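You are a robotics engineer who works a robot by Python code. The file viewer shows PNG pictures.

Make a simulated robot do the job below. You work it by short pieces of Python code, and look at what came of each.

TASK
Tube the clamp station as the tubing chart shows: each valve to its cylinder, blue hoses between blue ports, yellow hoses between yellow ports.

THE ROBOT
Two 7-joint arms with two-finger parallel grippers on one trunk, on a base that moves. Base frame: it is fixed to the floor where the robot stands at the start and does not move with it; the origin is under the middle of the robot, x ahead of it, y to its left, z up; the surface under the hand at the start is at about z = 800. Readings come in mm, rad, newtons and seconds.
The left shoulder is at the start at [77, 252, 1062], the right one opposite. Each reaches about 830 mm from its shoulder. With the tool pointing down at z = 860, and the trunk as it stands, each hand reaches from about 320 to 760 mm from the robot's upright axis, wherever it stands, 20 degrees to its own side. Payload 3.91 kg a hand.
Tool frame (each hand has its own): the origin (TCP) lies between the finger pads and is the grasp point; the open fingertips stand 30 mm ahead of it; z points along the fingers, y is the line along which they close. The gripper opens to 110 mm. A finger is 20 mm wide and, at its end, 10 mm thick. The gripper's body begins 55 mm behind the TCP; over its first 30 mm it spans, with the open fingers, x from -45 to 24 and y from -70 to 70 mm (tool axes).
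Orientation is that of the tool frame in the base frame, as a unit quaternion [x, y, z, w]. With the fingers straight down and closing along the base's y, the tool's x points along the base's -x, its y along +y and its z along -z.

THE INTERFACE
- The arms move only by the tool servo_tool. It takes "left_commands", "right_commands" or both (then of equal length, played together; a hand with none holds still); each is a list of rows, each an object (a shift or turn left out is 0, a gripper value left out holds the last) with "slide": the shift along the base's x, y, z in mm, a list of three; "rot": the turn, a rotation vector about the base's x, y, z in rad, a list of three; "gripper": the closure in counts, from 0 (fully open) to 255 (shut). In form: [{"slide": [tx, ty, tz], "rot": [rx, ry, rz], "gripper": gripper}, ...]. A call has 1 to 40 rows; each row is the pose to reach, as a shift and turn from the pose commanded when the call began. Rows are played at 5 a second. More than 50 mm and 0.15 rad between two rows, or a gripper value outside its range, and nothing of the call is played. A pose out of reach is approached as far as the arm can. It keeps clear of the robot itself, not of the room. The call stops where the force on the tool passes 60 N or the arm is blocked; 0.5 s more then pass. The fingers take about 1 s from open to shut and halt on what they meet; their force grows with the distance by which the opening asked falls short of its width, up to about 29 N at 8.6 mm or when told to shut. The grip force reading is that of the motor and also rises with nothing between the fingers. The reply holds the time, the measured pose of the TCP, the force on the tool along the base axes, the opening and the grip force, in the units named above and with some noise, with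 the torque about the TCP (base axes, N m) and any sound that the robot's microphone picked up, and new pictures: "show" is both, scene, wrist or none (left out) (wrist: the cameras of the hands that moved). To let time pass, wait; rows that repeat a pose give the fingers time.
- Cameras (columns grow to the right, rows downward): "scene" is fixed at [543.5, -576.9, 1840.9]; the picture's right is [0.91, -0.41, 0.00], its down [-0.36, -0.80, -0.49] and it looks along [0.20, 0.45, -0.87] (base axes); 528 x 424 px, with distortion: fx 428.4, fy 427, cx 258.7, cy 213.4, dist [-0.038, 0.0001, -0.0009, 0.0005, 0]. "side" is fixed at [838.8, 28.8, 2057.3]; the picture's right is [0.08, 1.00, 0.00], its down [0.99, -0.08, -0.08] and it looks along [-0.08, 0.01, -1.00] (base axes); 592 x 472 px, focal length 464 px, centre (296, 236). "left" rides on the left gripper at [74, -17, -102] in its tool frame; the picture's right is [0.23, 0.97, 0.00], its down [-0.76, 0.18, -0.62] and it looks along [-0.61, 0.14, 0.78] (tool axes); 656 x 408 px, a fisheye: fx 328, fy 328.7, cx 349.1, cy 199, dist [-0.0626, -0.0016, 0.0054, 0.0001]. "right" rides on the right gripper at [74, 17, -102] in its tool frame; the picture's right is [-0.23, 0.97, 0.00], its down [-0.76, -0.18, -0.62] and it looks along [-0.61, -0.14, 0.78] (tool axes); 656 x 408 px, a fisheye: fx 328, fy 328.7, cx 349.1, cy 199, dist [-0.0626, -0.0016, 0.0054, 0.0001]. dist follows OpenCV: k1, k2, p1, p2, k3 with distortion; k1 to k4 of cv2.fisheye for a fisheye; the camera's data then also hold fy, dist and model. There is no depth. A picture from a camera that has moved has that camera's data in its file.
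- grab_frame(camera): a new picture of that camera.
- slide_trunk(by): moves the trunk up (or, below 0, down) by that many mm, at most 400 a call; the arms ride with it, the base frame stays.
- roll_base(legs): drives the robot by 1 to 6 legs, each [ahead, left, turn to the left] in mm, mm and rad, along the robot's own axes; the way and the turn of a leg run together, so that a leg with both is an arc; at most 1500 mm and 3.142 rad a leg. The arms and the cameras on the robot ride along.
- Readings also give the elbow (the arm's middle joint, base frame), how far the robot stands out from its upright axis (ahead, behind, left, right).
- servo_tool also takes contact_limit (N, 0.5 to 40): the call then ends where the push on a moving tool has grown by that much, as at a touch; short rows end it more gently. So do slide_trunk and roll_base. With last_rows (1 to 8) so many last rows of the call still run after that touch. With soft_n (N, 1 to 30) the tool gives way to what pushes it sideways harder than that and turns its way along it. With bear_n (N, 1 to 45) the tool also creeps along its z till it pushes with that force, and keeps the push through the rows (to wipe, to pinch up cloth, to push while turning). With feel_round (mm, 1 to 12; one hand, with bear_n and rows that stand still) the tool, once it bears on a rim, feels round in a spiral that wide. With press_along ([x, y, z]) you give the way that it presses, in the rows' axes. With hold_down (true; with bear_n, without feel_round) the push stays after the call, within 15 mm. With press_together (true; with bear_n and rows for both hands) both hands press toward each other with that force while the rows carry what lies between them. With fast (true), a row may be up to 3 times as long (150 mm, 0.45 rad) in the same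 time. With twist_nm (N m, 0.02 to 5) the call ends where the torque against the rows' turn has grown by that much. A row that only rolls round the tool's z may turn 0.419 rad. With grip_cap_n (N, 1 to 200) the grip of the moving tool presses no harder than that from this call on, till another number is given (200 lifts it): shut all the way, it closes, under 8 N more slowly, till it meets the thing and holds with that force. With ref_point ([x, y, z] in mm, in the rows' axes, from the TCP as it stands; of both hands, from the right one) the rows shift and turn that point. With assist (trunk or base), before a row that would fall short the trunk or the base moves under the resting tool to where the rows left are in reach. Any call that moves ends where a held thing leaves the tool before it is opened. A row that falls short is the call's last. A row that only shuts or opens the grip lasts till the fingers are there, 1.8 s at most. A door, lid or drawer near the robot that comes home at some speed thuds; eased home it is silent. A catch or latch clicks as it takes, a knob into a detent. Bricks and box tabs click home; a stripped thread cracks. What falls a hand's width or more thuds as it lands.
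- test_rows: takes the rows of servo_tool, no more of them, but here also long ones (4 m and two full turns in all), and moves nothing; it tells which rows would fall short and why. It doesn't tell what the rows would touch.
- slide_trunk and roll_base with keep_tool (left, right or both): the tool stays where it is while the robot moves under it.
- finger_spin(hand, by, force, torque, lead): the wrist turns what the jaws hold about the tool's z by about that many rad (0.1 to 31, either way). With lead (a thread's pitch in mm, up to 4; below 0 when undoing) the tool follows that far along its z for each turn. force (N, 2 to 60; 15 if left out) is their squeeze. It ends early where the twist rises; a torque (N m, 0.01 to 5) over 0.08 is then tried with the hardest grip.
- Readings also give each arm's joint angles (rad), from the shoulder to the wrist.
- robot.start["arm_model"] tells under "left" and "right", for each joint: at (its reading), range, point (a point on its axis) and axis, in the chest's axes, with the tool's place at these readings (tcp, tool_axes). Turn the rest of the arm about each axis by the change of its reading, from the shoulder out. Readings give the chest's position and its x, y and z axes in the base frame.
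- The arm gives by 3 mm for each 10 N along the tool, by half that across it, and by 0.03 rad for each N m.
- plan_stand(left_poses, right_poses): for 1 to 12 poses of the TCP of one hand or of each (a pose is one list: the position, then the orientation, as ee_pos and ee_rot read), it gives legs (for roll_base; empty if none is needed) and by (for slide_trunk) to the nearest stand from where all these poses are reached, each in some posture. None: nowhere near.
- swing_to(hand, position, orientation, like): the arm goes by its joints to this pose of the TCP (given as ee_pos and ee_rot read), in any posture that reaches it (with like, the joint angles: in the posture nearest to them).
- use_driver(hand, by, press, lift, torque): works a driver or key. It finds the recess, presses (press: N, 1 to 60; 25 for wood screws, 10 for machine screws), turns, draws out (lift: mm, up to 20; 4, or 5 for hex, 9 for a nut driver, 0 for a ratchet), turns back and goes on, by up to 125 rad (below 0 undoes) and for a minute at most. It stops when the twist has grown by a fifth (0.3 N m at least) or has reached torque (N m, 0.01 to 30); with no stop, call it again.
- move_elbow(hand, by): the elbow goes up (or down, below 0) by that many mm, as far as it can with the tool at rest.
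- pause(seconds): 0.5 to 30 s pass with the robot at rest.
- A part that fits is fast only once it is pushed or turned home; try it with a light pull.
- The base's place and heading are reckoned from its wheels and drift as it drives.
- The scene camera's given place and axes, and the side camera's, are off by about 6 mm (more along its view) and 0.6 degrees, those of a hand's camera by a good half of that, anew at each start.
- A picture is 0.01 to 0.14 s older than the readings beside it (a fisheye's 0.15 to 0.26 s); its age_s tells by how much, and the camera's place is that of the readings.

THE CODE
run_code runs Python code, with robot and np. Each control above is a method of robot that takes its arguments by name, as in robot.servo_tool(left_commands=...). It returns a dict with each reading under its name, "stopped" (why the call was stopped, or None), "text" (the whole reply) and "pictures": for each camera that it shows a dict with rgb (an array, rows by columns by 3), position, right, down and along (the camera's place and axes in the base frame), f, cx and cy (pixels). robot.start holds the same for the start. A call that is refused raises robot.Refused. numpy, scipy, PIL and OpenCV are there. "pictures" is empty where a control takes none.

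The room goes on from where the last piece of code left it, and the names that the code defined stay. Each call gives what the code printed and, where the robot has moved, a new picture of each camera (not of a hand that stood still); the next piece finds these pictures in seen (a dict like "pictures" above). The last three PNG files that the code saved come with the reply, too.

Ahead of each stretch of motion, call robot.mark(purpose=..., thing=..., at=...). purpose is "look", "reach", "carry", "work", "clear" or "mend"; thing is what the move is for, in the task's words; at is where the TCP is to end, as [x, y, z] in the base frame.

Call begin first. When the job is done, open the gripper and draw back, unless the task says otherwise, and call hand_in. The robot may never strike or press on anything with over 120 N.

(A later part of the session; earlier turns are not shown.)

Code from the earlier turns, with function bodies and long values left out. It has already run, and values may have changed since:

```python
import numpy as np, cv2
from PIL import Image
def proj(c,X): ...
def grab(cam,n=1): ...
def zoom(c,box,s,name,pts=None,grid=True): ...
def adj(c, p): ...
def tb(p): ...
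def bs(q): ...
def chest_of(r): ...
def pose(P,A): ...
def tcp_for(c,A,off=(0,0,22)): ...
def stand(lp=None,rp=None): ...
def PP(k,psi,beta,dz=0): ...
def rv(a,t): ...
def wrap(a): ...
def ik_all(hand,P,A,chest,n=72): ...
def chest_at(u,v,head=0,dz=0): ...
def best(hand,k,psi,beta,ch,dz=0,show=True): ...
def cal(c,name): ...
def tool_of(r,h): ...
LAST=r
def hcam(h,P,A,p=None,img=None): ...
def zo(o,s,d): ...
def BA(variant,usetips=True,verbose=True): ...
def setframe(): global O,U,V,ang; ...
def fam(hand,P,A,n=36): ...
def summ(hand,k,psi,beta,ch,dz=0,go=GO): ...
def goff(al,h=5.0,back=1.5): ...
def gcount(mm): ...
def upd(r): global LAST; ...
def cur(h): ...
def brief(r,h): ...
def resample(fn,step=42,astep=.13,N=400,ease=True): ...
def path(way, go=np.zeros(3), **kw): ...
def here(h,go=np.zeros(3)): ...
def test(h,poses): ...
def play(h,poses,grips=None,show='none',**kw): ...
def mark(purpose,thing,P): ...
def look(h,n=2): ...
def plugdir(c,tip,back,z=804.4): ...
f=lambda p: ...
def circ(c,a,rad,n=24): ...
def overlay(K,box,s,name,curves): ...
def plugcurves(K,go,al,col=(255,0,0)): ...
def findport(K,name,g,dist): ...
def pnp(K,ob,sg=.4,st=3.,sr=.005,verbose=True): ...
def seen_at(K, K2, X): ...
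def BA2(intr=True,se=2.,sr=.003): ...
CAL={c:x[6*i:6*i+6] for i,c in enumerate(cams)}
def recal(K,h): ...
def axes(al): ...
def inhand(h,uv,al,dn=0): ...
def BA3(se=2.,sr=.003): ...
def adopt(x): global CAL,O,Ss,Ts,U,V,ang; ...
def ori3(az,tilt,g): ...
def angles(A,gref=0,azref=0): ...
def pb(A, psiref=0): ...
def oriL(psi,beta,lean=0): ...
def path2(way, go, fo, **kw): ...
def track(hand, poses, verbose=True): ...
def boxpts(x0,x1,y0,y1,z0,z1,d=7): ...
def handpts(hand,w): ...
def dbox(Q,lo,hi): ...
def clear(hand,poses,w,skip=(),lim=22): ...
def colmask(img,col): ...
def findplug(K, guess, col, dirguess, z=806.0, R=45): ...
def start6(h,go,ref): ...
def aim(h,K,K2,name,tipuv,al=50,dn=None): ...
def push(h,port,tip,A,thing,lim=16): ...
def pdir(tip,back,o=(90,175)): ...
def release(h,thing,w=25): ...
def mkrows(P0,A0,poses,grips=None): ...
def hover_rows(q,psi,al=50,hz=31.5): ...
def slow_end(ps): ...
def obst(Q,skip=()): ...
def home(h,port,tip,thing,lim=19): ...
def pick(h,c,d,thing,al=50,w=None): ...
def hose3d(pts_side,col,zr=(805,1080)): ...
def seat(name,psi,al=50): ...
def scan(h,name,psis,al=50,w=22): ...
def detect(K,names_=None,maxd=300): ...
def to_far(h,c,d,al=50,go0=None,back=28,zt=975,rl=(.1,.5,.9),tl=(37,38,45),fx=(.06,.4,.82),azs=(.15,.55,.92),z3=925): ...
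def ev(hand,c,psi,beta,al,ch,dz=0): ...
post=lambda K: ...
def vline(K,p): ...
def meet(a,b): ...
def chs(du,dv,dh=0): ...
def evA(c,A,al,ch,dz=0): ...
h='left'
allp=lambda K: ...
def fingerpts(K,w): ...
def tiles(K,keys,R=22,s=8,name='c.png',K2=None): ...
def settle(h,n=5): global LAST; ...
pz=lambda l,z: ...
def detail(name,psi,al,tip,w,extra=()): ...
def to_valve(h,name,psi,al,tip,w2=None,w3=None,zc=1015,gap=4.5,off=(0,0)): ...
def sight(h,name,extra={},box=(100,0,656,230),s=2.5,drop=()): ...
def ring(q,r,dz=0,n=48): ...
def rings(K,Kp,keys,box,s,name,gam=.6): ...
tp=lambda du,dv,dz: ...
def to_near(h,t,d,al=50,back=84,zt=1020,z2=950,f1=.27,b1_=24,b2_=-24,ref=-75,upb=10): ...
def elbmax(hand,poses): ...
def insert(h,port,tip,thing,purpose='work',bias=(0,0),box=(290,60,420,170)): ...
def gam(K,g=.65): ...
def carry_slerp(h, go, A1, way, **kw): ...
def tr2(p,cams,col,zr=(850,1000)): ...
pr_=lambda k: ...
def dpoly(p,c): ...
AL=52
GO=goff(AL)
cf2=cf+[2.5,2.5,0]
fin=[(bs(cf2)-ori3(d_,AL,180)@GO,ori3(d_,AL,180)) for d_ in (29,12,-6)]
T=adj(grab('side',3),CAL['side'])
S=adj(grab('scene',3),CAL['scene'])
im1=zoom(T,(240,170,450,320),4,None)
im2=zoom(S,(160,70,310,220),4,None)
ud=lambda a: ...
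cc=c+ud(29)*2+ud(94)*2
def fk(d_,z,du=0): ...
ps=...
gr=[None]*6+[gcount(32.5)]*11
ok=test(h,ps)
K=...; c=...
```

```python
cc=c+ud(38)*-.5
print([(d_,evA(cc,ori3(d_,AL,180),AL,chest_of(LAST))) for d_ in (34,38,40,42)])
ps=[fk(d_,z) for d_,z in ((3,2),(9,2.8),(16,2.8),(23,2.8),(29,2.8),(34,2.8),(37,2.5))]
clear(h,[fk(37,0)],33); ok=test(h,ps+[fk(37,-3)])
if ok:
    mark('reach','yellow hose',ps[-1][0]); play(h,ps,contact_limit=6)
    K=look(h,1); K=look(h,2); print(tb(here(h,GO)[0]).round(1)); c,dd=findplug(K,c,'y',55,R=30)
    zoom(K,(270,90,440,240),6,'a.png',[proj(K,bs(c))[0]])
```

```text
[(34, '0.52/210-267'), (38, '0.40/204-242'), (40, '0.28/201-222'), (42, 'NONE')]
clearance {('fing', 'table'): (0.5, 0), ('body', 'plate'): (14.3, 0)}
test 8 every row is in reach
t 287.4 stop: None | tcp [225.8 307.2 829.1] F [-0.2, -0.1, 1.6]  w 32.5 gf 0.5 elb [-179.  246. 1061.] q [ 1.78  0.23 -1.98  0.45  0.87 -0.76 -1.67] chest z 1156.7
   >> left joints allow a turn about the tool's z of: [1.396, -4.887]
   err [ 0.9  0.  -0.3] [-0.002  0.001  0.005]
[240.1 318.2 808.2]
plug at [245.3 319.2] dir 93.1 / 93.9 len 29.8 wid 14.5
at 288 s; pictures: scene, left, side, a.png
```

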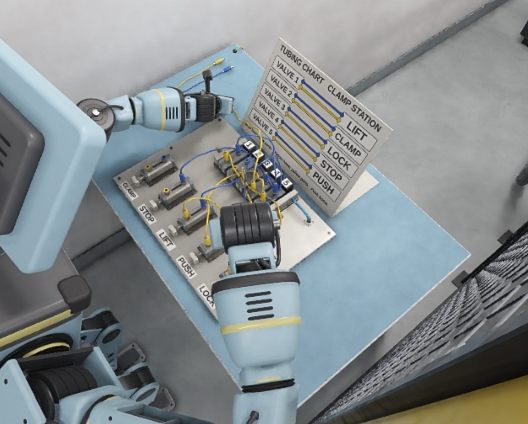

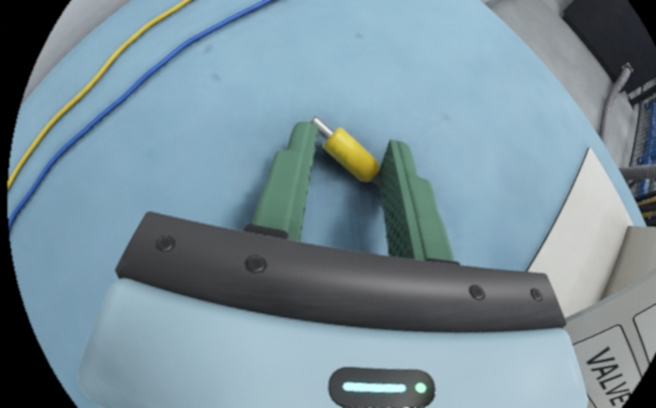

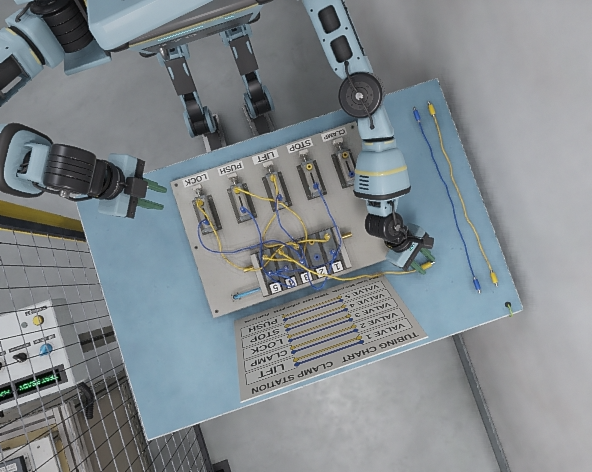

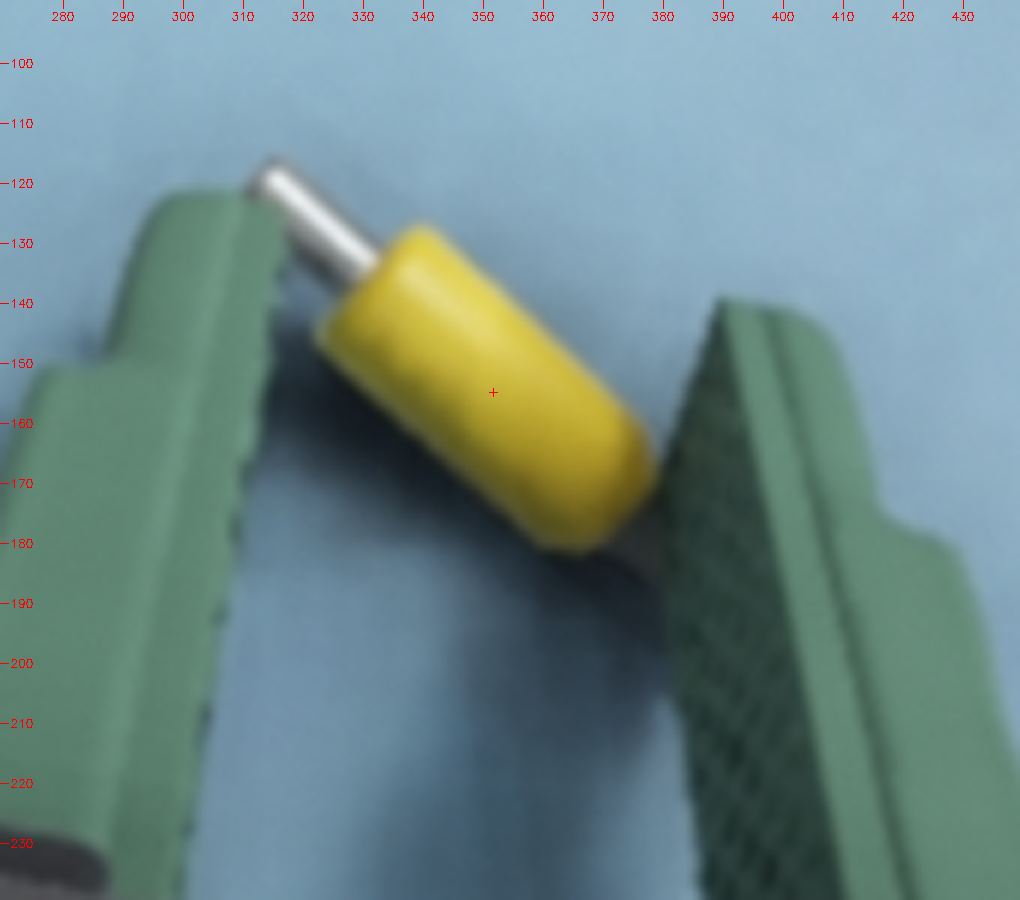

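```python
Rr=c-ud(93.5)*19.5; print(Rr.round(1))
def fr(d_,z,x,y):
    A=ori3(d_,AL,180); p=Rr+ud(d_)*x+ud(d_+90)*y; return (bs(p+[0,0,z])-A@GO,A)
p0=tb(here(h,GO)[0])-Rr; print(p0@ud(37),p0@ud(127))
ps=[fr(34,2.2,8,18),fr(28,2.2,11,17),fr(21,2.2,13,16.5),fr(14,2.2,14,16.3),fr(8,2.2,14.5,16.2),fr(2,2.2,15,16.2),fr(-1,2.2,15.4,16.2)]
cc=Rr+ud(55)*19.5
ps2=[fk(d_,2.8) for d_ in (4,10,16,21)]
track(h,ps+ps2); ok=test(h,ps+ps2+[fk(21,-3)]); clear(h,ps+ps2,32)
```

```text
[246.5 299.7 806. ]
6.049909495435242 18.518986179551174
0: elb [-181.  255. 1062.] mg 0.47 jump 0.05 q [ 1.8  0.3 -2.   0.5  0.9 -0.7 -1.7]
3: elb [-188.  293. 1072.] mg 0.50 jump 0.16 q [ 1.8  0.4 -2.1  0.6  1.  -0.4 -2. ]
5: elb [-193.  299. 1061.] mg 0.20 jump 0.53 q [ 1.8  0.4 -1.9  0.5  1.6 -0.3 -2.8]
6: elb [-185.  283. 1074.] mg 0.08 jump 2.40 q [ 1.9  0.3 -2.5  0.4 -0.3  0.2 -0.4]
7: elb [-184.  290. 1089.] mg 0.10 jump 1.03 q [ 1.9  0.3 -2.5  0.6 -1.3  0.1  0.6]
9: elb [-180.  274. 1085.] mg 0.16 jump 0.16 q [ 1.9  0.3 -2.4  0.6 -1.9  0.3  1.3]
10: elb [-178.  262. 1079.] mg 0.19 jump 0.08 q [ 1.9  0.3 -2.4  0.5 -1.9  0.4  1.3]
test 12 every row is in reach
clearance {('fing', 'table'): (2.7, 0), ('body', 'plate'): (16.5, 6)}
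at 288 s; pictures: scene, side
```

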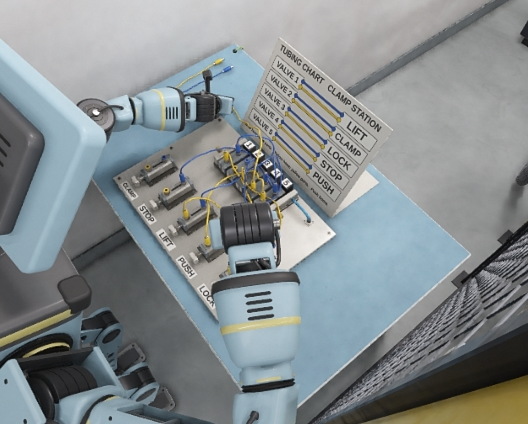

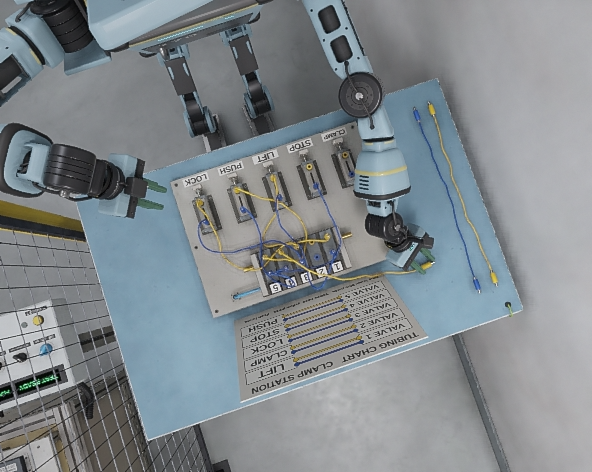

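```python
def fe(phi,d_,z=2.2,rad=27):
    A=ori3(d_,AL,180); E=Rr+ud(phi)*rad+ud(phi+90)*6.8; p=E-ud(d_)*.8-ud(d_+90)*16.25
    return (bs(p+[0,0,z])-A@GO,A)
ps=[fe(100,34,rad=30),fe(92,31,rad=28),fe(82,28),fe(72,25),fe(62,22),fe(52,20),fe(44,19),fe(41,19)]
print([tb(P+A@GO).round(0).tolist() for P,A in ps]); track(h,ps); ok=test(h,ps)
if ok:
    mark('work','yellow hose',ps[-1][0]); play(h,ps,contact_limit=6)
    K=look(h,1); K=look(h,2); print(tb(here(h,GO)[0]).round(1)); c,dd=findplug(K,Rr+ud(45)*19.5,'y',45,R=30)
    zoom(K,(270,90,440,240),6,'a.png',[proj(K,bs(c))[0]])
```

```text
[[243.0, 314.0, 808.0], [246.0, 313.0, 808.0], [250.0, 313.0, 808.0], [254.0, 312.0, 808.0], [258.0, 311.0, 808.0], [263.0, 310.0, 808.0], [266.0, 308.0, 808.0], [267.0, 307.0, 808.0]]
0: elb [-181.  254. 1061.] mg 0.47 jump 0.06 q [ 1.8  0.3 -2.   0.5  0.8 -0.7 -1.7]
3: elb [-182.  264. 1063.] mg 0.47 jump 0.06 q [ 1.8  0.3 -2.   0.5  0.9 -0.6 -1.8]
6: elb [-182.  251. 1056.] mg 0.34 jump 0.09 q [ 1.8  0.2 -2.   0.4  1.1 -0.4 -2.1]
7: elb [-181.  245. 1053.] mg 0.30 jump 0.04 q [ 1.8  0.2 -2.   0.3  1.2 -0.4 -2.1]
test 8 every row is in reach
t 289.5 stop: None | tcp [251.1 302.3 830. ] F [-0.6, 0.1, 0.4]  w 32.6 gf 0.0 elb [-182.  242. 1046.] q [ 1.74  0.21 -1.87  0.27  1.1  -0.44 -2.21] chest z 1156.7
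   >> left joints allow a turn about the tool's z of: [0.873, -5.411]
   err [1.  1.5 0.9] [ 0.003 -0.002 -0.001]
[268.3 308.2 809.2]
plug at [266.6 309.7] dir 73.5 / 74.0 len 29.7 wid 14.1
at 290 s; pictures: scene, left, side, a.png
```

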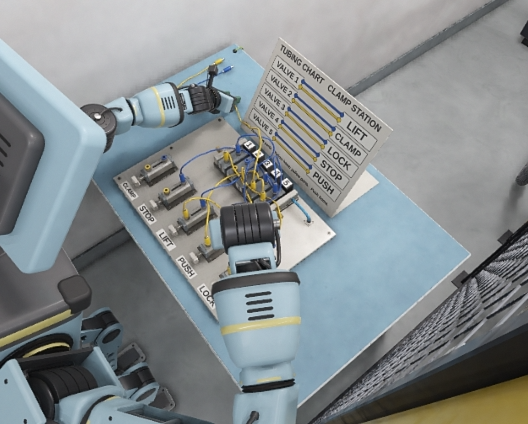

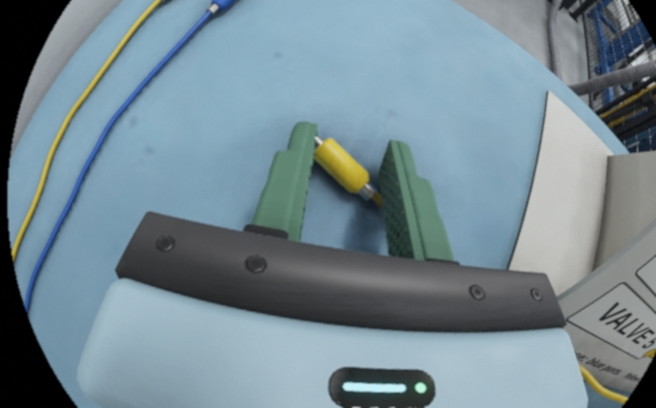

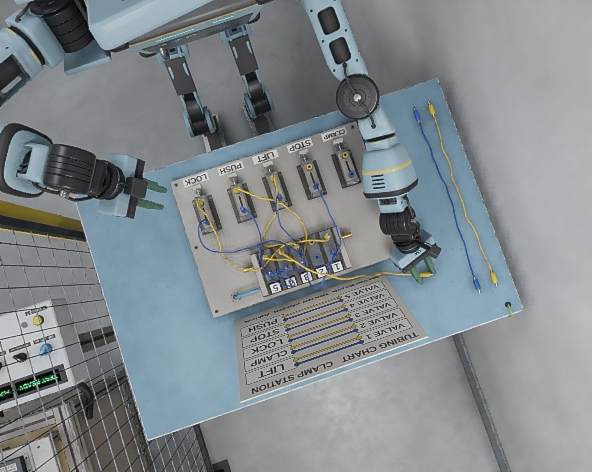

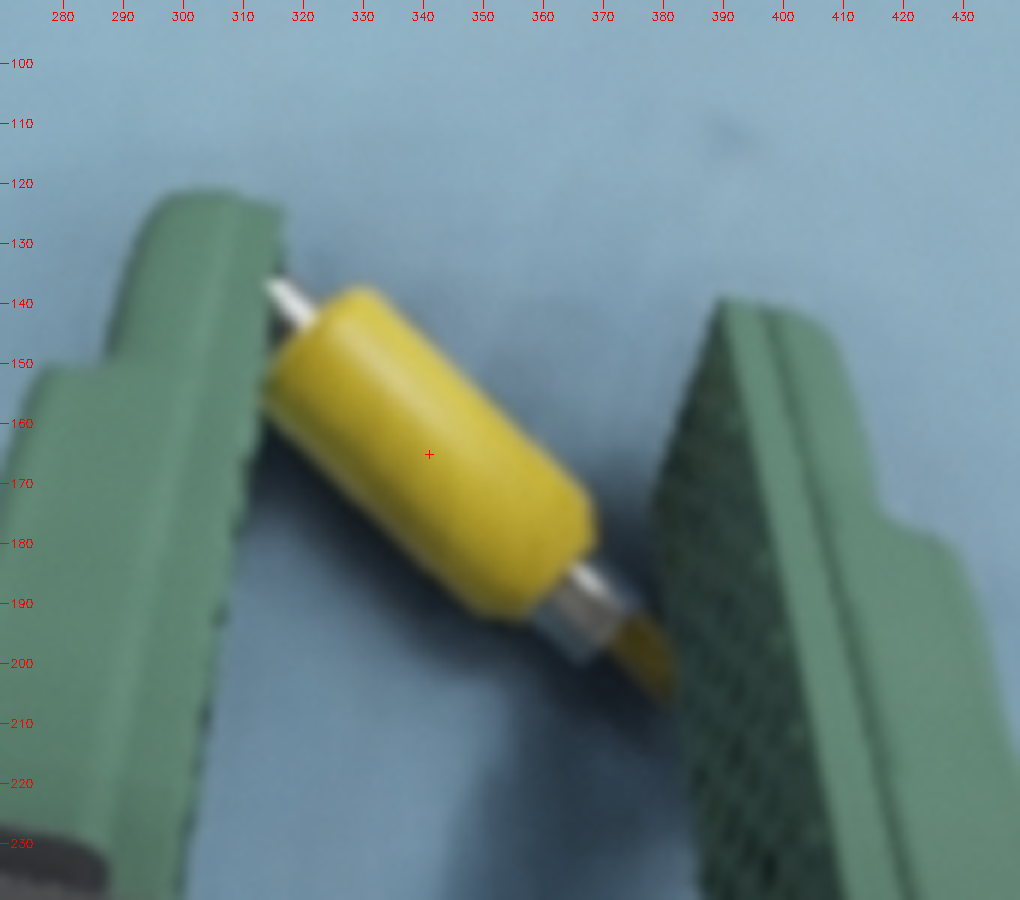

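```python
p0=tb(here(h,GO)[0]); A=ori3(19,AL,180)
tg=p0-ud(19)*3.0+ud(109)*1.5
ps=[(bs([*(p0+(tg-p0)*f_)[:2],z])-A@GO,A) for f_,z in ((.8,808.6),(1,807.4),(1,807))]
rows=mkrows(*cur(h),ps); rows+=[dict(rows[-1],gripper=gcount(w_)) for w_ in (26,17)]
mark('reach','yellow hose',ps[-1][0])
r=upd(robot.servo_tool(left_commands=rows)); brief(r,h)
K=look(h,1); K=look(h,2); print(tb(here(h,GO)[0]).round(1))
overlay(K,(280,90,420,240),6,'a.png',plugcurves(K,GO,AL))
```

```text
t 291.1 stop: None | tcp [247.8 304.2 827.5] F [0.1, -0.2, 0.0] [-0.1, 0.28, 0.33] w 27.0 gf 26.6 elb [-181.  250. 1050.] q [ 1.75  0.24 -1.9   0.34  1.05 -0.45 -2.13] chest z 1156.7
   >> left joints allow a turn about the tool's z of: [0.873, -5.411]
[264.9 310.1 806.6]
at 291 s; pictures: scene, left, side, a.png
```

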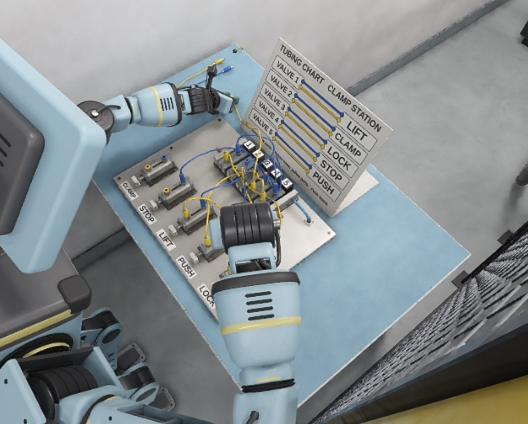

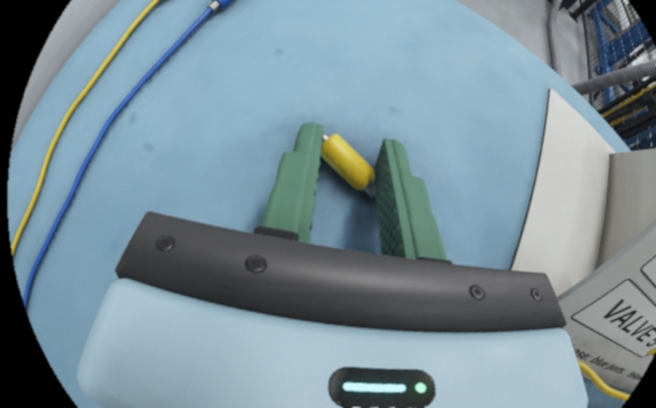

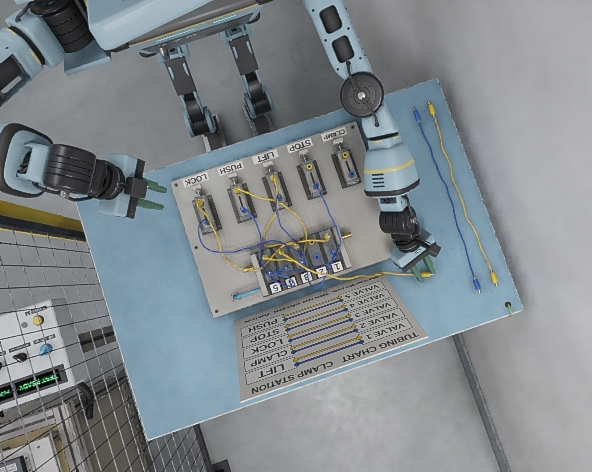

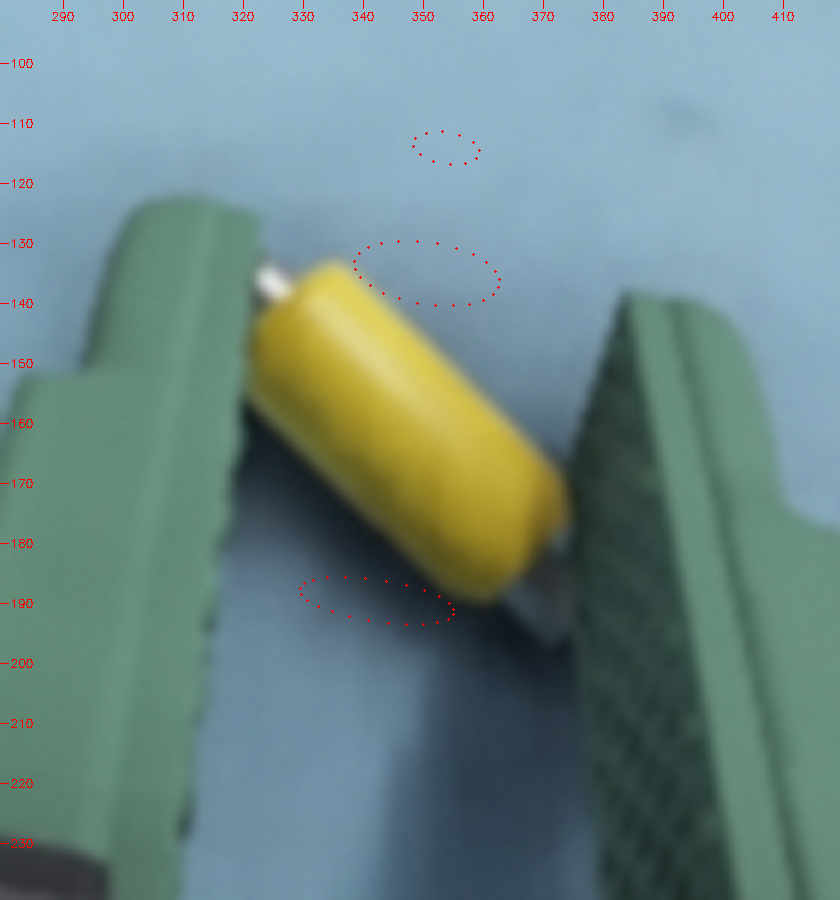

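```python
s0=tb(here(h,GO)[0]); e=np.array([55,336,807.5]); dh=44
way=[[*s0,19,AL,180],[s0[0]-4,s0[1],832,19,AL-1,180],[215,305,915,24,AL-5,180],[122,310,945,35,AL-6,180],[63,331,875,43,AL-1,180],[e[0],e[1],822,dh,AL,180]]
ps=path2(way,GO,ori3); A1=ps[-1][1]; ps+=[(bs([e[0],e[1],z])-A1@GO,A1) for z in (812,808.5)]
print(elbmax(h,ps)); clear(h,ps,27); ok=test(h,ps)
for d_ in (70,85,95,110): 
    A_=ori3(d_,50,180); print(d_,evA(e,A_,50,chest_of(LAST)),end=' '); clear(h,[(bs([55,336,806])-A_@goff(50),A_)],26)
```

```text
elbow v 417 (bound 430) margin 0.35 n 12
clearance {('fing', 'table'): (3.0, 11), ('body', 'cyl'): (3.5, 11), ('body', 'ports'): (1.1, 11), ('body', 'plate'): (16.8, 11)}
test 12 every row is in reach
70 0.49/183-365 clearance {('fing', 'table'): (0.5, 0), ('body', 'plate'): (17.4, 0), ('body', 'cyl'): (11.2, 0), ('body', 'ports'): (17.5, 0)}
85 0.43/190-327 clearance {('fing', 'table'): (0.5, 0), ('body', 'plate'): (17.4, 0), ('body', 'cyl'): (11.6, 0)}
95 0.38/188-297 clearance {('fing', 'table'): (0.5, 0), ('body', 'plate'): (17.4, 0)}
110 0.33/188-221 clearance {('fing', 'table'): (0.5, 0), ('body', 'plate'): (17.4, 0)}
at 291 s; pictures: scene, side
```

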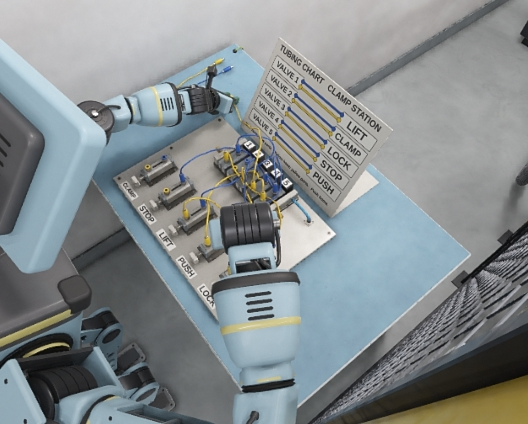

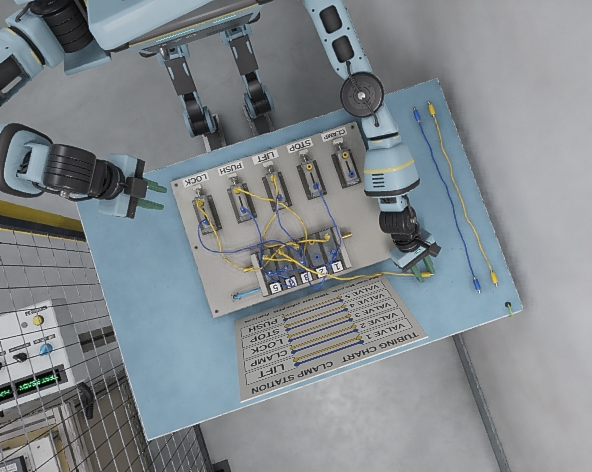

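```python
e=np.array([80,341,807.5]); dh=34
way=[[*s0,19,AL,180],[s0[0]-4,s0[1],832,19,AL-1,180],[218,305,915,23,AL-5,180],[135,312,945,29,AL-6,180],[86,337,875,33,AL-1,180],[e[0],e[1],822,dh,AL,180]]
ps=path2(way,GO,ori3); A1=ps[-1][1]; ps+=[(bs([e[0],e[1],z])-A1@GO,A1) for z in (813,809)]
print(elbmax(h,ps)); out=clear(h,ps,27); ok=test(h,ps)
for d_ in (70,85,95,100): 
    A_=ori3(d_,50,180); print(d_,evA(e,A_,50,chest_of(LAST)),end=' '); clear(h,[(bs([80,341,806])-A_@goff(50),A_)],26)
if ok and all(v[0]>12 for k,v in out.items() if k!=('fing','table')):
    mark('mend','yellow hose',ps[-1][0]); play(h,ps)
    K=look(h,1); K=look(h,2); print(tb(here(h,GO)[0]).round(1))
    T=adj(grab('side',3),CAL['side']); S=adj(grab('scene',3),CAL['scene'])
    im1=zoom(T,(240,160,450,310),4,None); im2=zoom(S,(150,70,300,220),4,None); Image.fromarray(np.hstack([im1,im2])).save('b.png')
```

```text
elbow v 430 (bound 440) margin 0.40 n 12
clearance {('fing', 'table'): (3.5, 11), ('body', 'plate'): (17.3, 11), ('body', 'cyl'): (21.5, 11)}
test 12 every row is in reach
70 0.50/186-349 clearance {('fing', 'table'): (0.5, 0), ('body', 'plate'): (17.4, 0)}
85 0.46/191-304 clearance {('fing', 'table'): (0.5, 0), ('body', 'plate'): (17.4, 0)}
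95 0.42/189-263 clearance {('fing', 'table'): (0.5, 0), ('body', 'plate'): (17.4, 0)}
100 0.41/188-229 clearance {('fing', 'table'): (0.5, 0), ('body', 'plate'): (17.4, 0)}
t 293.8 stop: None | tcp [ 64.4 330.  829.1] F [0.1, 0.3, -0.2]  w 26.8 gf 26.9 elb [-254.  420. 1110.] q [ 1.94  0.82 -2.08  1.62  0.44 -1.13 -1.18] chest z 1154.2
   >> left joints allow a turn about the tool's z of: [2.094, -5.934]
   err [-0.4 -1.  -0.8] [-0.001  0.003 -0.005]
[ 79.4 340.  808.2]
at 294 s; pictures: scene, left, side, b.png
```

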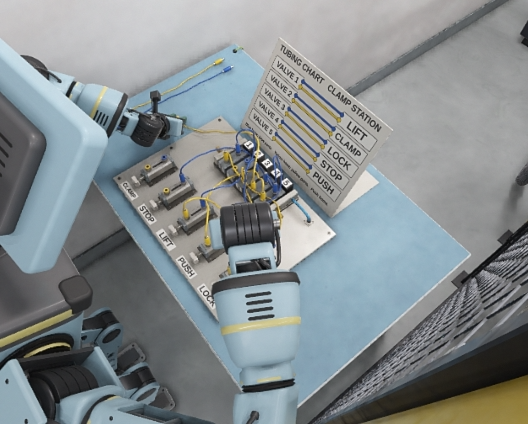

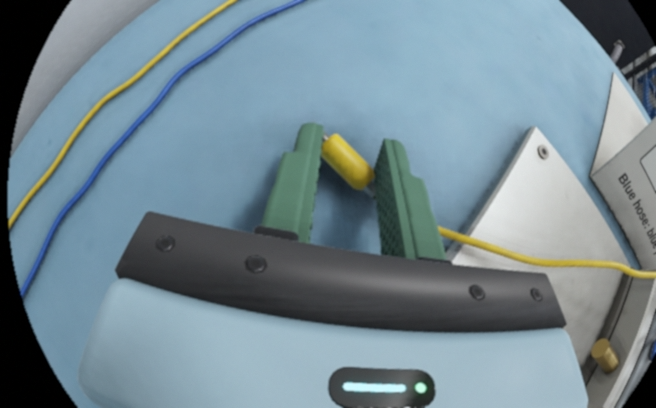

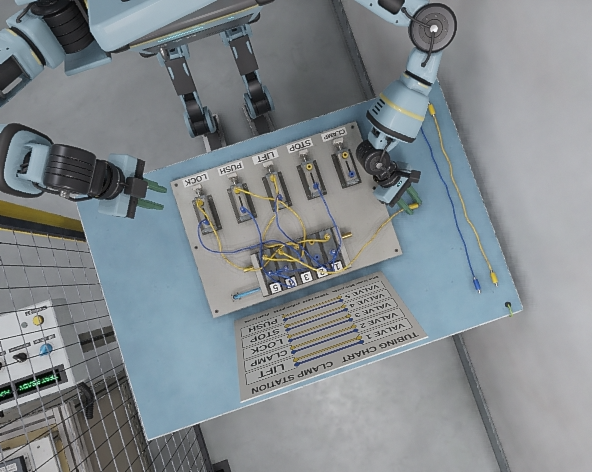

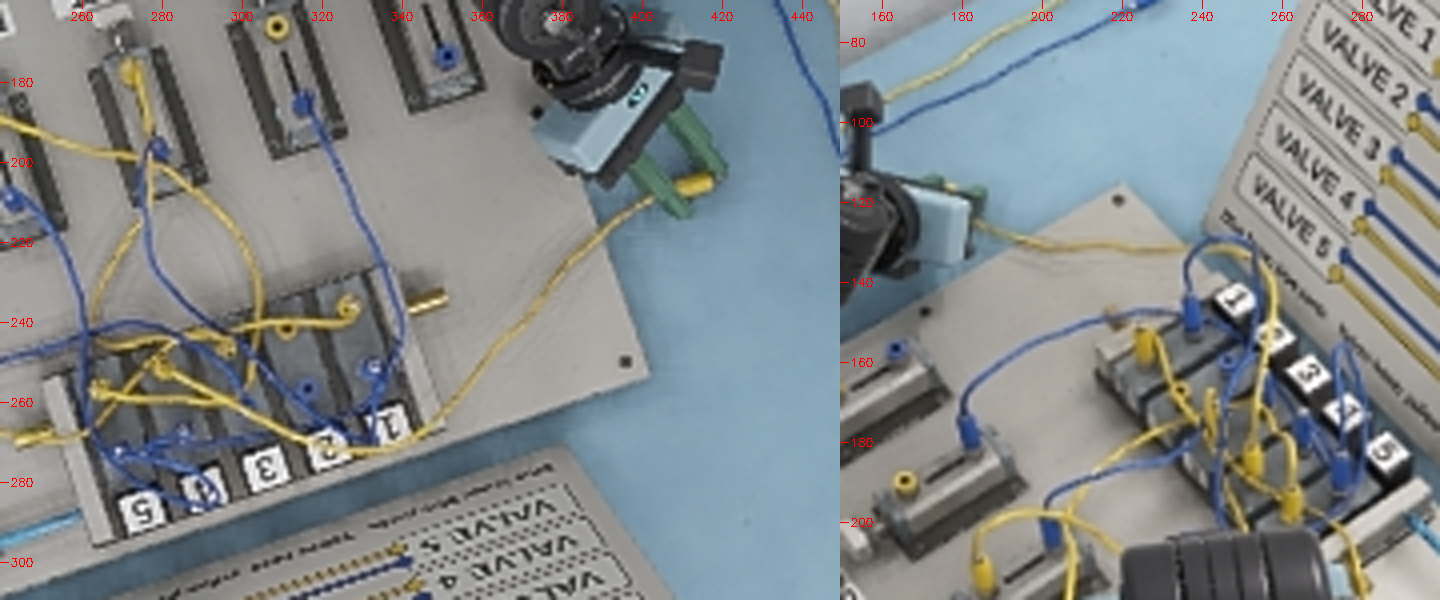

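```python
s0=tb(here(h,GO)[0]); e=np.array([72,341,807.5]); dh=34
way=[[*s0,34,AL,180],[s0[0]+6,s0[1]-3,835,34,AL-1,180],[140,305,950,32,AL-4,180],[160,265,1075,30,AL-4,180],[105,255,1115,32,AL-4,180],[50,280,1060,34,AL-4,180],[58,325,920,34,AL-2,180],[e[0],e[1],822,dh,AL,180]]
ps=path2(way,GO,ori3); A1=ps[-1][1]; ps+=[(bs([e[0],e[1],z])-A1@GO,A1) for z in (813,809)]
print(elbmax(h,ps)); out=clear(h,ps,27); ok=test(h,ps)
pc=[tb(P+A@GO).round(0).tolist() for P,A in ps]; print(pc, [round(float(np.linalg.norm(np.array(p)-[88,-42,905]))) for p in pc])
```

```text
elbow v 447 (bound 452) margin 0.39 n 20
clearance {('fing', 'table'): (3.5, 19), ('body', 'plate'): (17.3, 19), ('body', 'cyl'): (21.5, 19)}
test 20 every row is in reach
[[84.0, 338.0, 830.0], [99.0, 330.0, 867.0], [118.0, 320.0, 902.0], [136.0, 309.0, 937.0], [146.0, 297.0, 975.0], [153.0, 284.0, 1014.0], [159.0, 272.0, 1053.0], [152.0, 261.0, 1090.0], [118.0, 256.0, 1112.0], [80.0, 260.0, 1104.0], [54.0, 274.0, 1075.0], [50.0, 289.0, 1038.0], [52.0, 303.0, 999.0], [55.0, 315.0, 960.0], [58.0, 325.0, 920.0], [63.0, 333.0, 880.0], [69.0, 339.0, 840.0], [72.0, 341.0, 822.0], [72.0, 341.0, 813.0], [72.0, 341.0, 809.0]] [387, 374, 363, 356, 351, 350, 354, 361, 364, 362, 360, 359, 359, 363, 369, 377, 387, 392, 394, 395]
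at 294 s; pictures: scene, side
```

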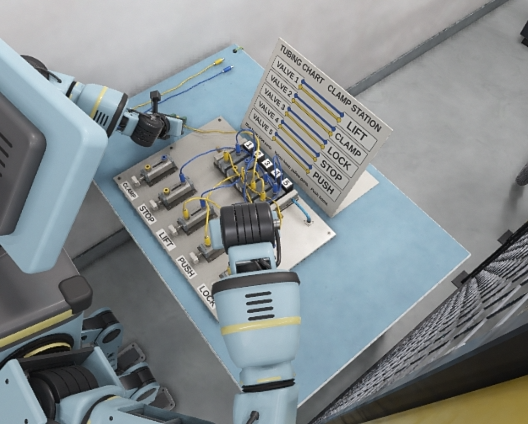

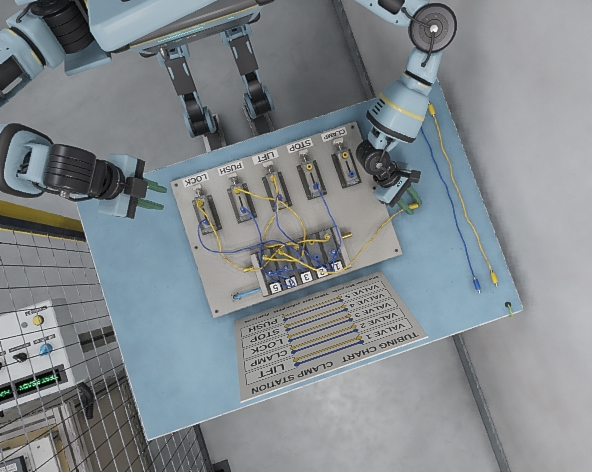

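```python
way=[[*s0,34,AL,180],[s0[0]+5,s0[1]-2,835,34,AL-1,180],[125,320,955,33,AL-3,180],[135,300,1085,32,AL-4,180],[85,295,1130,33,AL-4,180],[25,305,1085,36,AL-4,180]]
ps=path2(way,GO,ori3); print(elbmax(h,ps)); out=clear(h,ps,27); ok=test(h,ps)
pc=[tb(P+A@GO).round(0).tolist() for P,A in ps]; print([round(float(np.linalg.norm(np.array(p)-[88,-42,905]))) for p in pc])
em=float(elbmax(h,ps).split()[2])
if ok and em<482:
    mark('mend','yellow hose',ps[-1][0]); play(h,ps)
    K=look(h,1); K=look(h,1)
    T=adj(grab('side',3),CAL['side']); S=adj(grab('scene',3),CAL['scene'])
    im1=zoom(T,(240,140,450,310),4,None); im2=zoom(S,(130,50,300,220),4,None); Image.fromarray(np.hstack([im1,im2])).save('b.png')
```

```text
elbow v 447 (bound 452) margin 0.43 n 12
clearance {}
test 12 every row is in reach
[389, 378, 372, 367, 368, 372, 381, 393, 403, 404, 398, 396]
t 296.7 stop: None | tcp [  11.5  294.5 1110.4] F [-0.4, 0.0, -0.5]  w 26.8 gf 26.9 elb [-304.  447. 1238.] q [ 2.49  0.95 -1.88  1.97  1.01 -1.56 -1.52] chest z 1158.2
   >> left joints allow a turn about the tool's z of: [1.571, -4.887]
   err [ 0.1 -0.7  3.3] [-0.001 -0.005  0.002]
at 297 s; pictures: scene, left, side, b.png
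```

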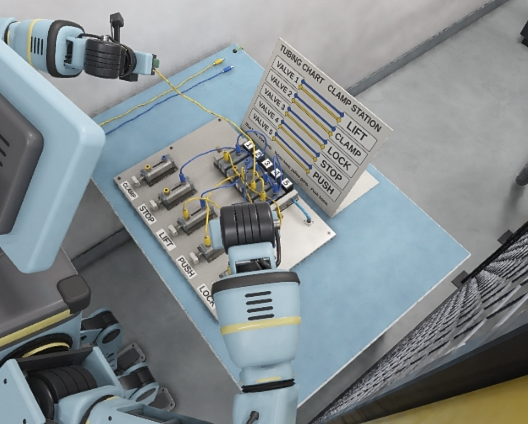

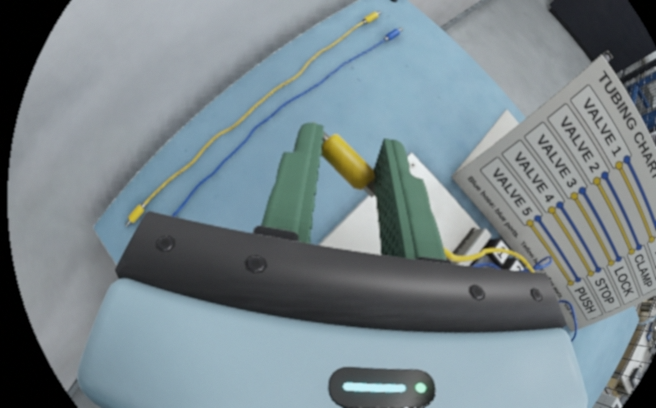

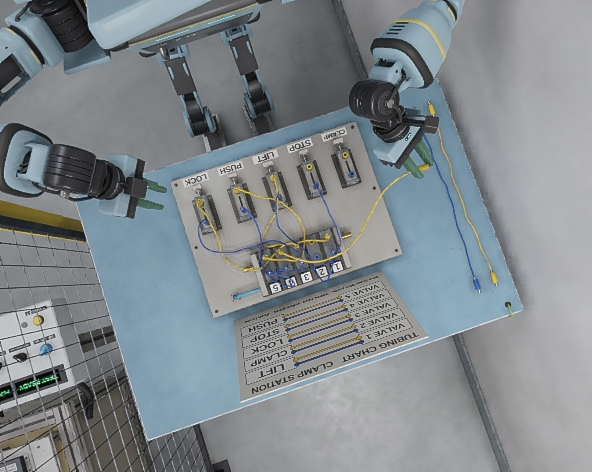

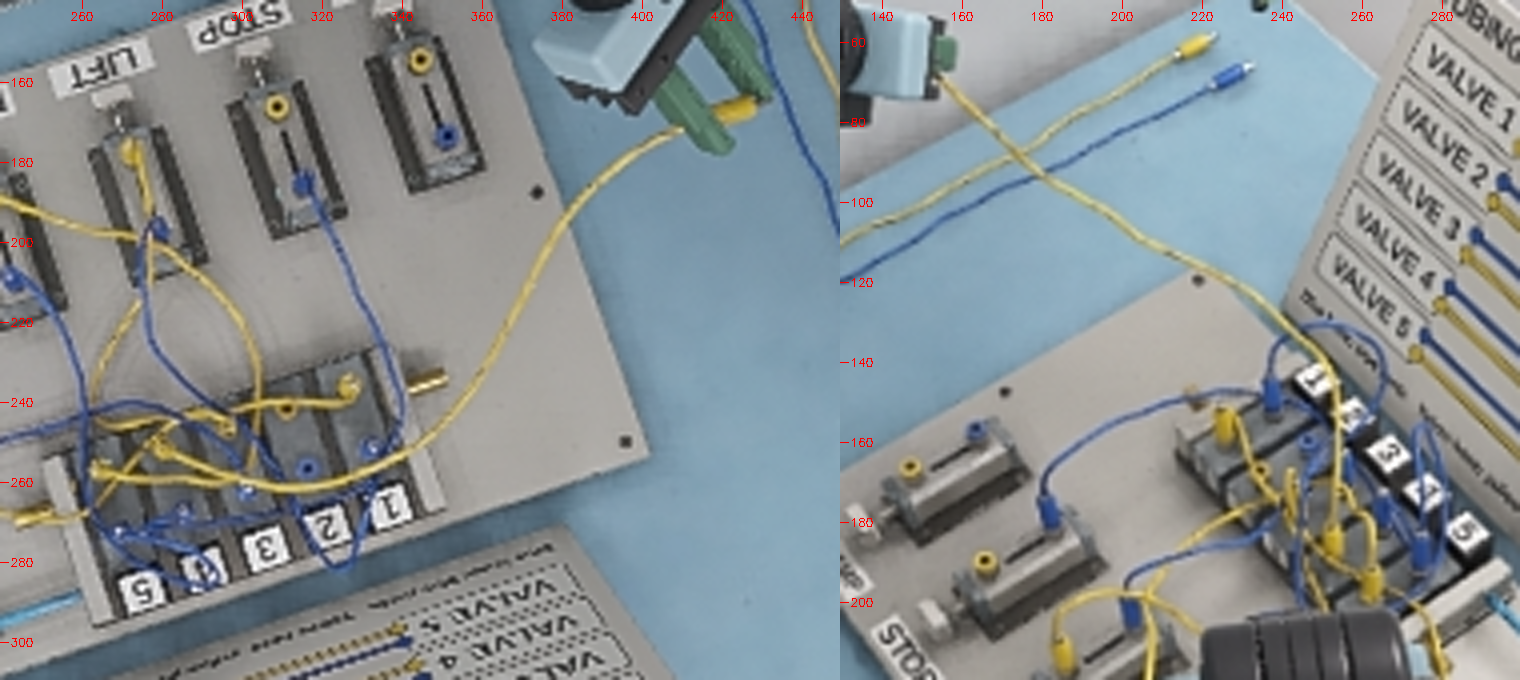

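```python
p0,A0=here(h,GO); s0=tb(p0); a0=angles(A0,180,0); e=np.array([75,341,807.5]); dh=35
way=[[*s0,*a0],[-35,290,1030,50,AL-4,180],[-45,292,950,54,AL-4,180],[15,322,885,45,AL-3,180],[66,339,845,36,AL-1,180],[e[0],e[1],820,dh,AL,180]]
ps=path2(way,GO,ori3); A1=ps[-1][1]; ps+=[(bs([e[0],e[1],z])-A1@GO,A1) for z in (812,808.5)]
em=elbmax(h,ps); print(em); out=clear(h,ps,27,lim=30); ok=test(h,ps)
pc=[tb(P+A@GO).round(0).tolist() for P,A in ps]; print(pc,[round(float(np.linalg.norm(np.array(p)-[88,-42,905]))) for p in pc])
```

```text
elbow v 446 (bound 450) margin 0.18 n 12
clearance {('fing', 'table'): (3.0, 11), ('body', 'plate'): (16.8, 11), ('body', 'cyl'): (19.5, 11), ('body', 'ports'): (20.8, 11), ('body', 'table'): (27.8, 11)}
test 12 every row is in reach
[[7.0, 300.0, 1078.0], [-23.0, 292.0, 1053.0], [-38.0, 290.0, 1017.0], [-44.0, 291.0, 977.0], [-42.0, 294.0, 938.0], [-17.0, 307.0, 911.0], [12.0, 321.0, 887.0], [44.0, 332.0, 865.0], [70.0, 340.0, 837.0], [75.0, 341.0, 820.0], [75.0, 341.0, 812.0], [75.0, 341.0, 808.0]] [392, 382, 372, 365, 362, 365, 371, 379, 388, 393, 394, 395]
at 297 s; pictures: scene, side
```

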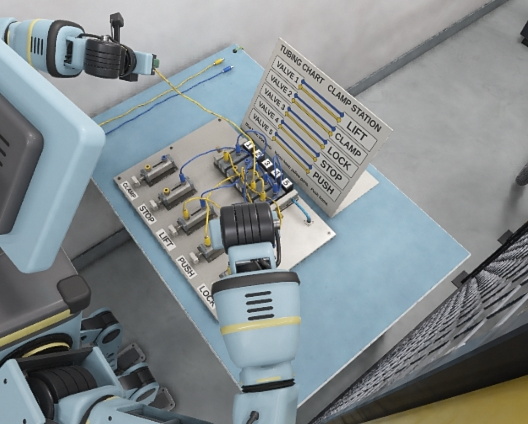

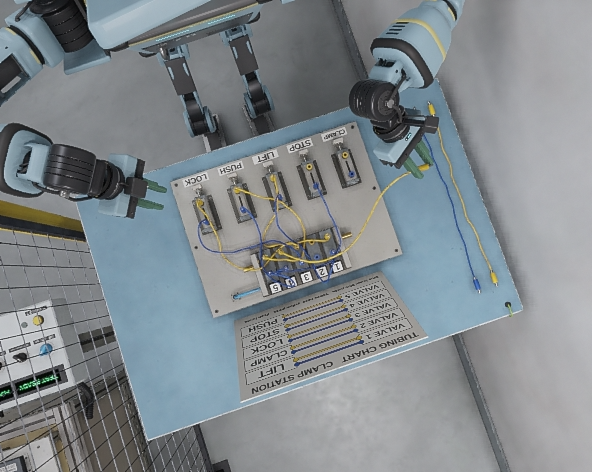

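```python
mark('mend','yellow hose',ps[-1][0]); play(h,ps)
K=look(h,1); K=look(h,2); print(tb(here(h,GO)[0]).round(1)); c,dd=findplug(K,e,'y',85,R=30)
T=adj(grab('side',3),CAL['side']); S=adj(grab('scene',3),CAL['scene'])
im1=zoom(T,(240,160,450,310),4,None); im2=zoom(S,(150,70,300,220),4,None); Image.fromarray(np.hstack([im1,im2])).save('b.png')
```

```text
t 299.7 stop: None | tcp [ 59.5 331.8 827.7] F [0.2, -1.0, -0.3]  w 26.8 gf 27.2 elb [-250.  415. 1119.] q [ 1.96  0.8  -2.12  1.63  0.45 -1.14 -1.14] chest z 1158.5
   >> left joints allow a turn about the tool's z of: [2.094, -5.934]
   err [-1.   1.  -1.7] [ 0.001  0.007 -0.002]
[ 74.2 342.2 806.7]
plug at [ 74.4 342.4] dir 86.8 / 88.4 len 29.6 wid 14.3
at 300 s; pictures: scene, left, side, b.png
```

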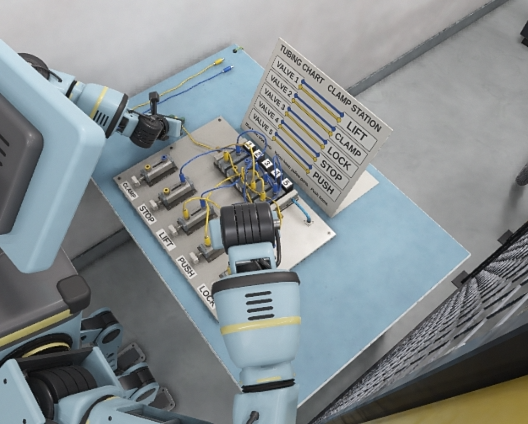

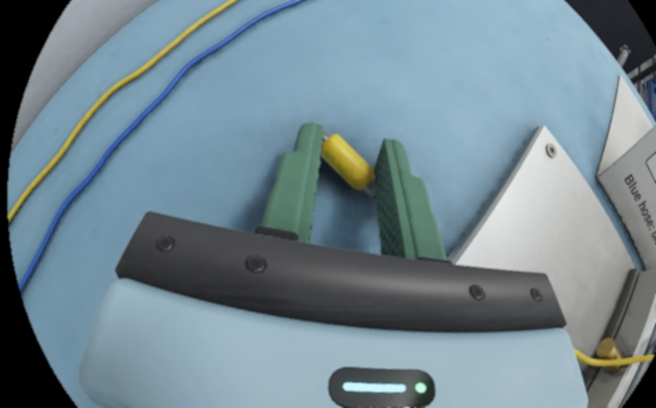

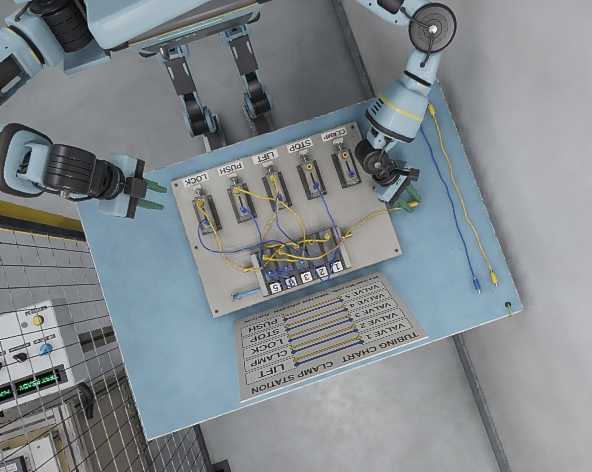

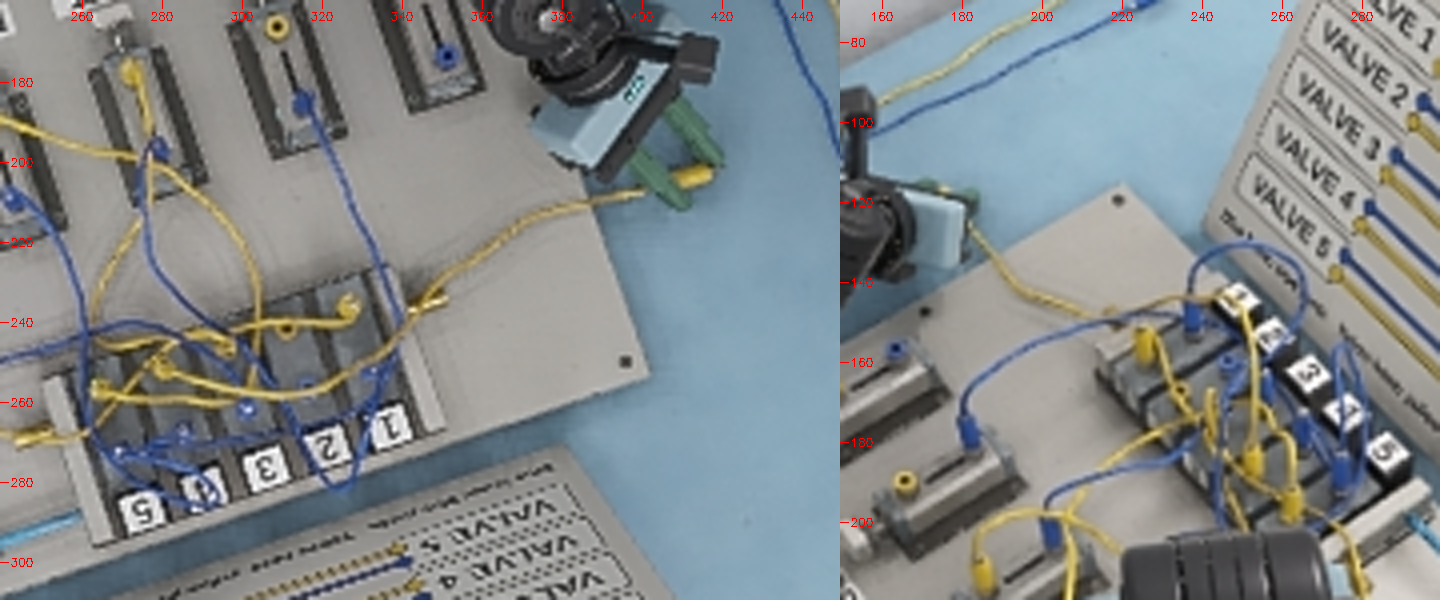

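```python
AL=50; GO=goff(AL); cc=c.copy(); P0,A0=cur(h)
def fk2(d_,al,z): A=ori3(d_,al,180); return (bs(cc+[0,0,z])-A@goff(al),A)
ds=[38,45,52,59,66,73,80,86,88]
ps=[(P0,A0)]+[fk2(d_,52-2*min(1,(i+1)/5),3.2 if i else 2.4) for i,d_ in enumerate(ds)]
out=clear(h,ps,36,lim=25); print(elbmax(h,ps)); ok=test(h,ps)
if ok:
    mark('reach','yellow hose',ps[-1][0]); play(h,ps,grips=[gcount(36)]*len(ps),contact_limit=8)
    K=look(h,1); K=look(h,2); print(tb(here(h,GO)[0]).round(1)); c,dd=findplug(K,cc,'y',88,R=35)
    zoom(K,(270,90,440,240),6,'a.png',[proj(K,bs(c))[0]])
```

```text
clearance {('fing', 'table'): (1.1, 0), ('body', 'plate'): (15.0, 0), ('body', 'cyl'): (12.9, 2), ('body', 'ports'): (16.0, 2)}
elbow v 415 (bound 431) margin 0.38 n 10
test 10 every row is in reach
t 302.3 stop: None | tcp [ 75.6 325.2 830.1] F [0.7, -0.7, -0.1]  w 35.8 gf 0.1 elb [-190.  293. 1076.] q [ 1.81  0.38 -1.87  0.9   0.91 -1.64 -0.94] chest z 1158.5
   >> left joints allow a turn about the tool's z of: [2.094, -4.538]
   err [ 1.6  0.8 -0.6] [-0.002 -0.     0.008]
[ 76.  342.7 808.6]
plug at [ 73.4 344.7] dir 91.3 / 91.9 len 29.6 wid 13.9
at 302 s; pictures: scene, left, side, a.png
```

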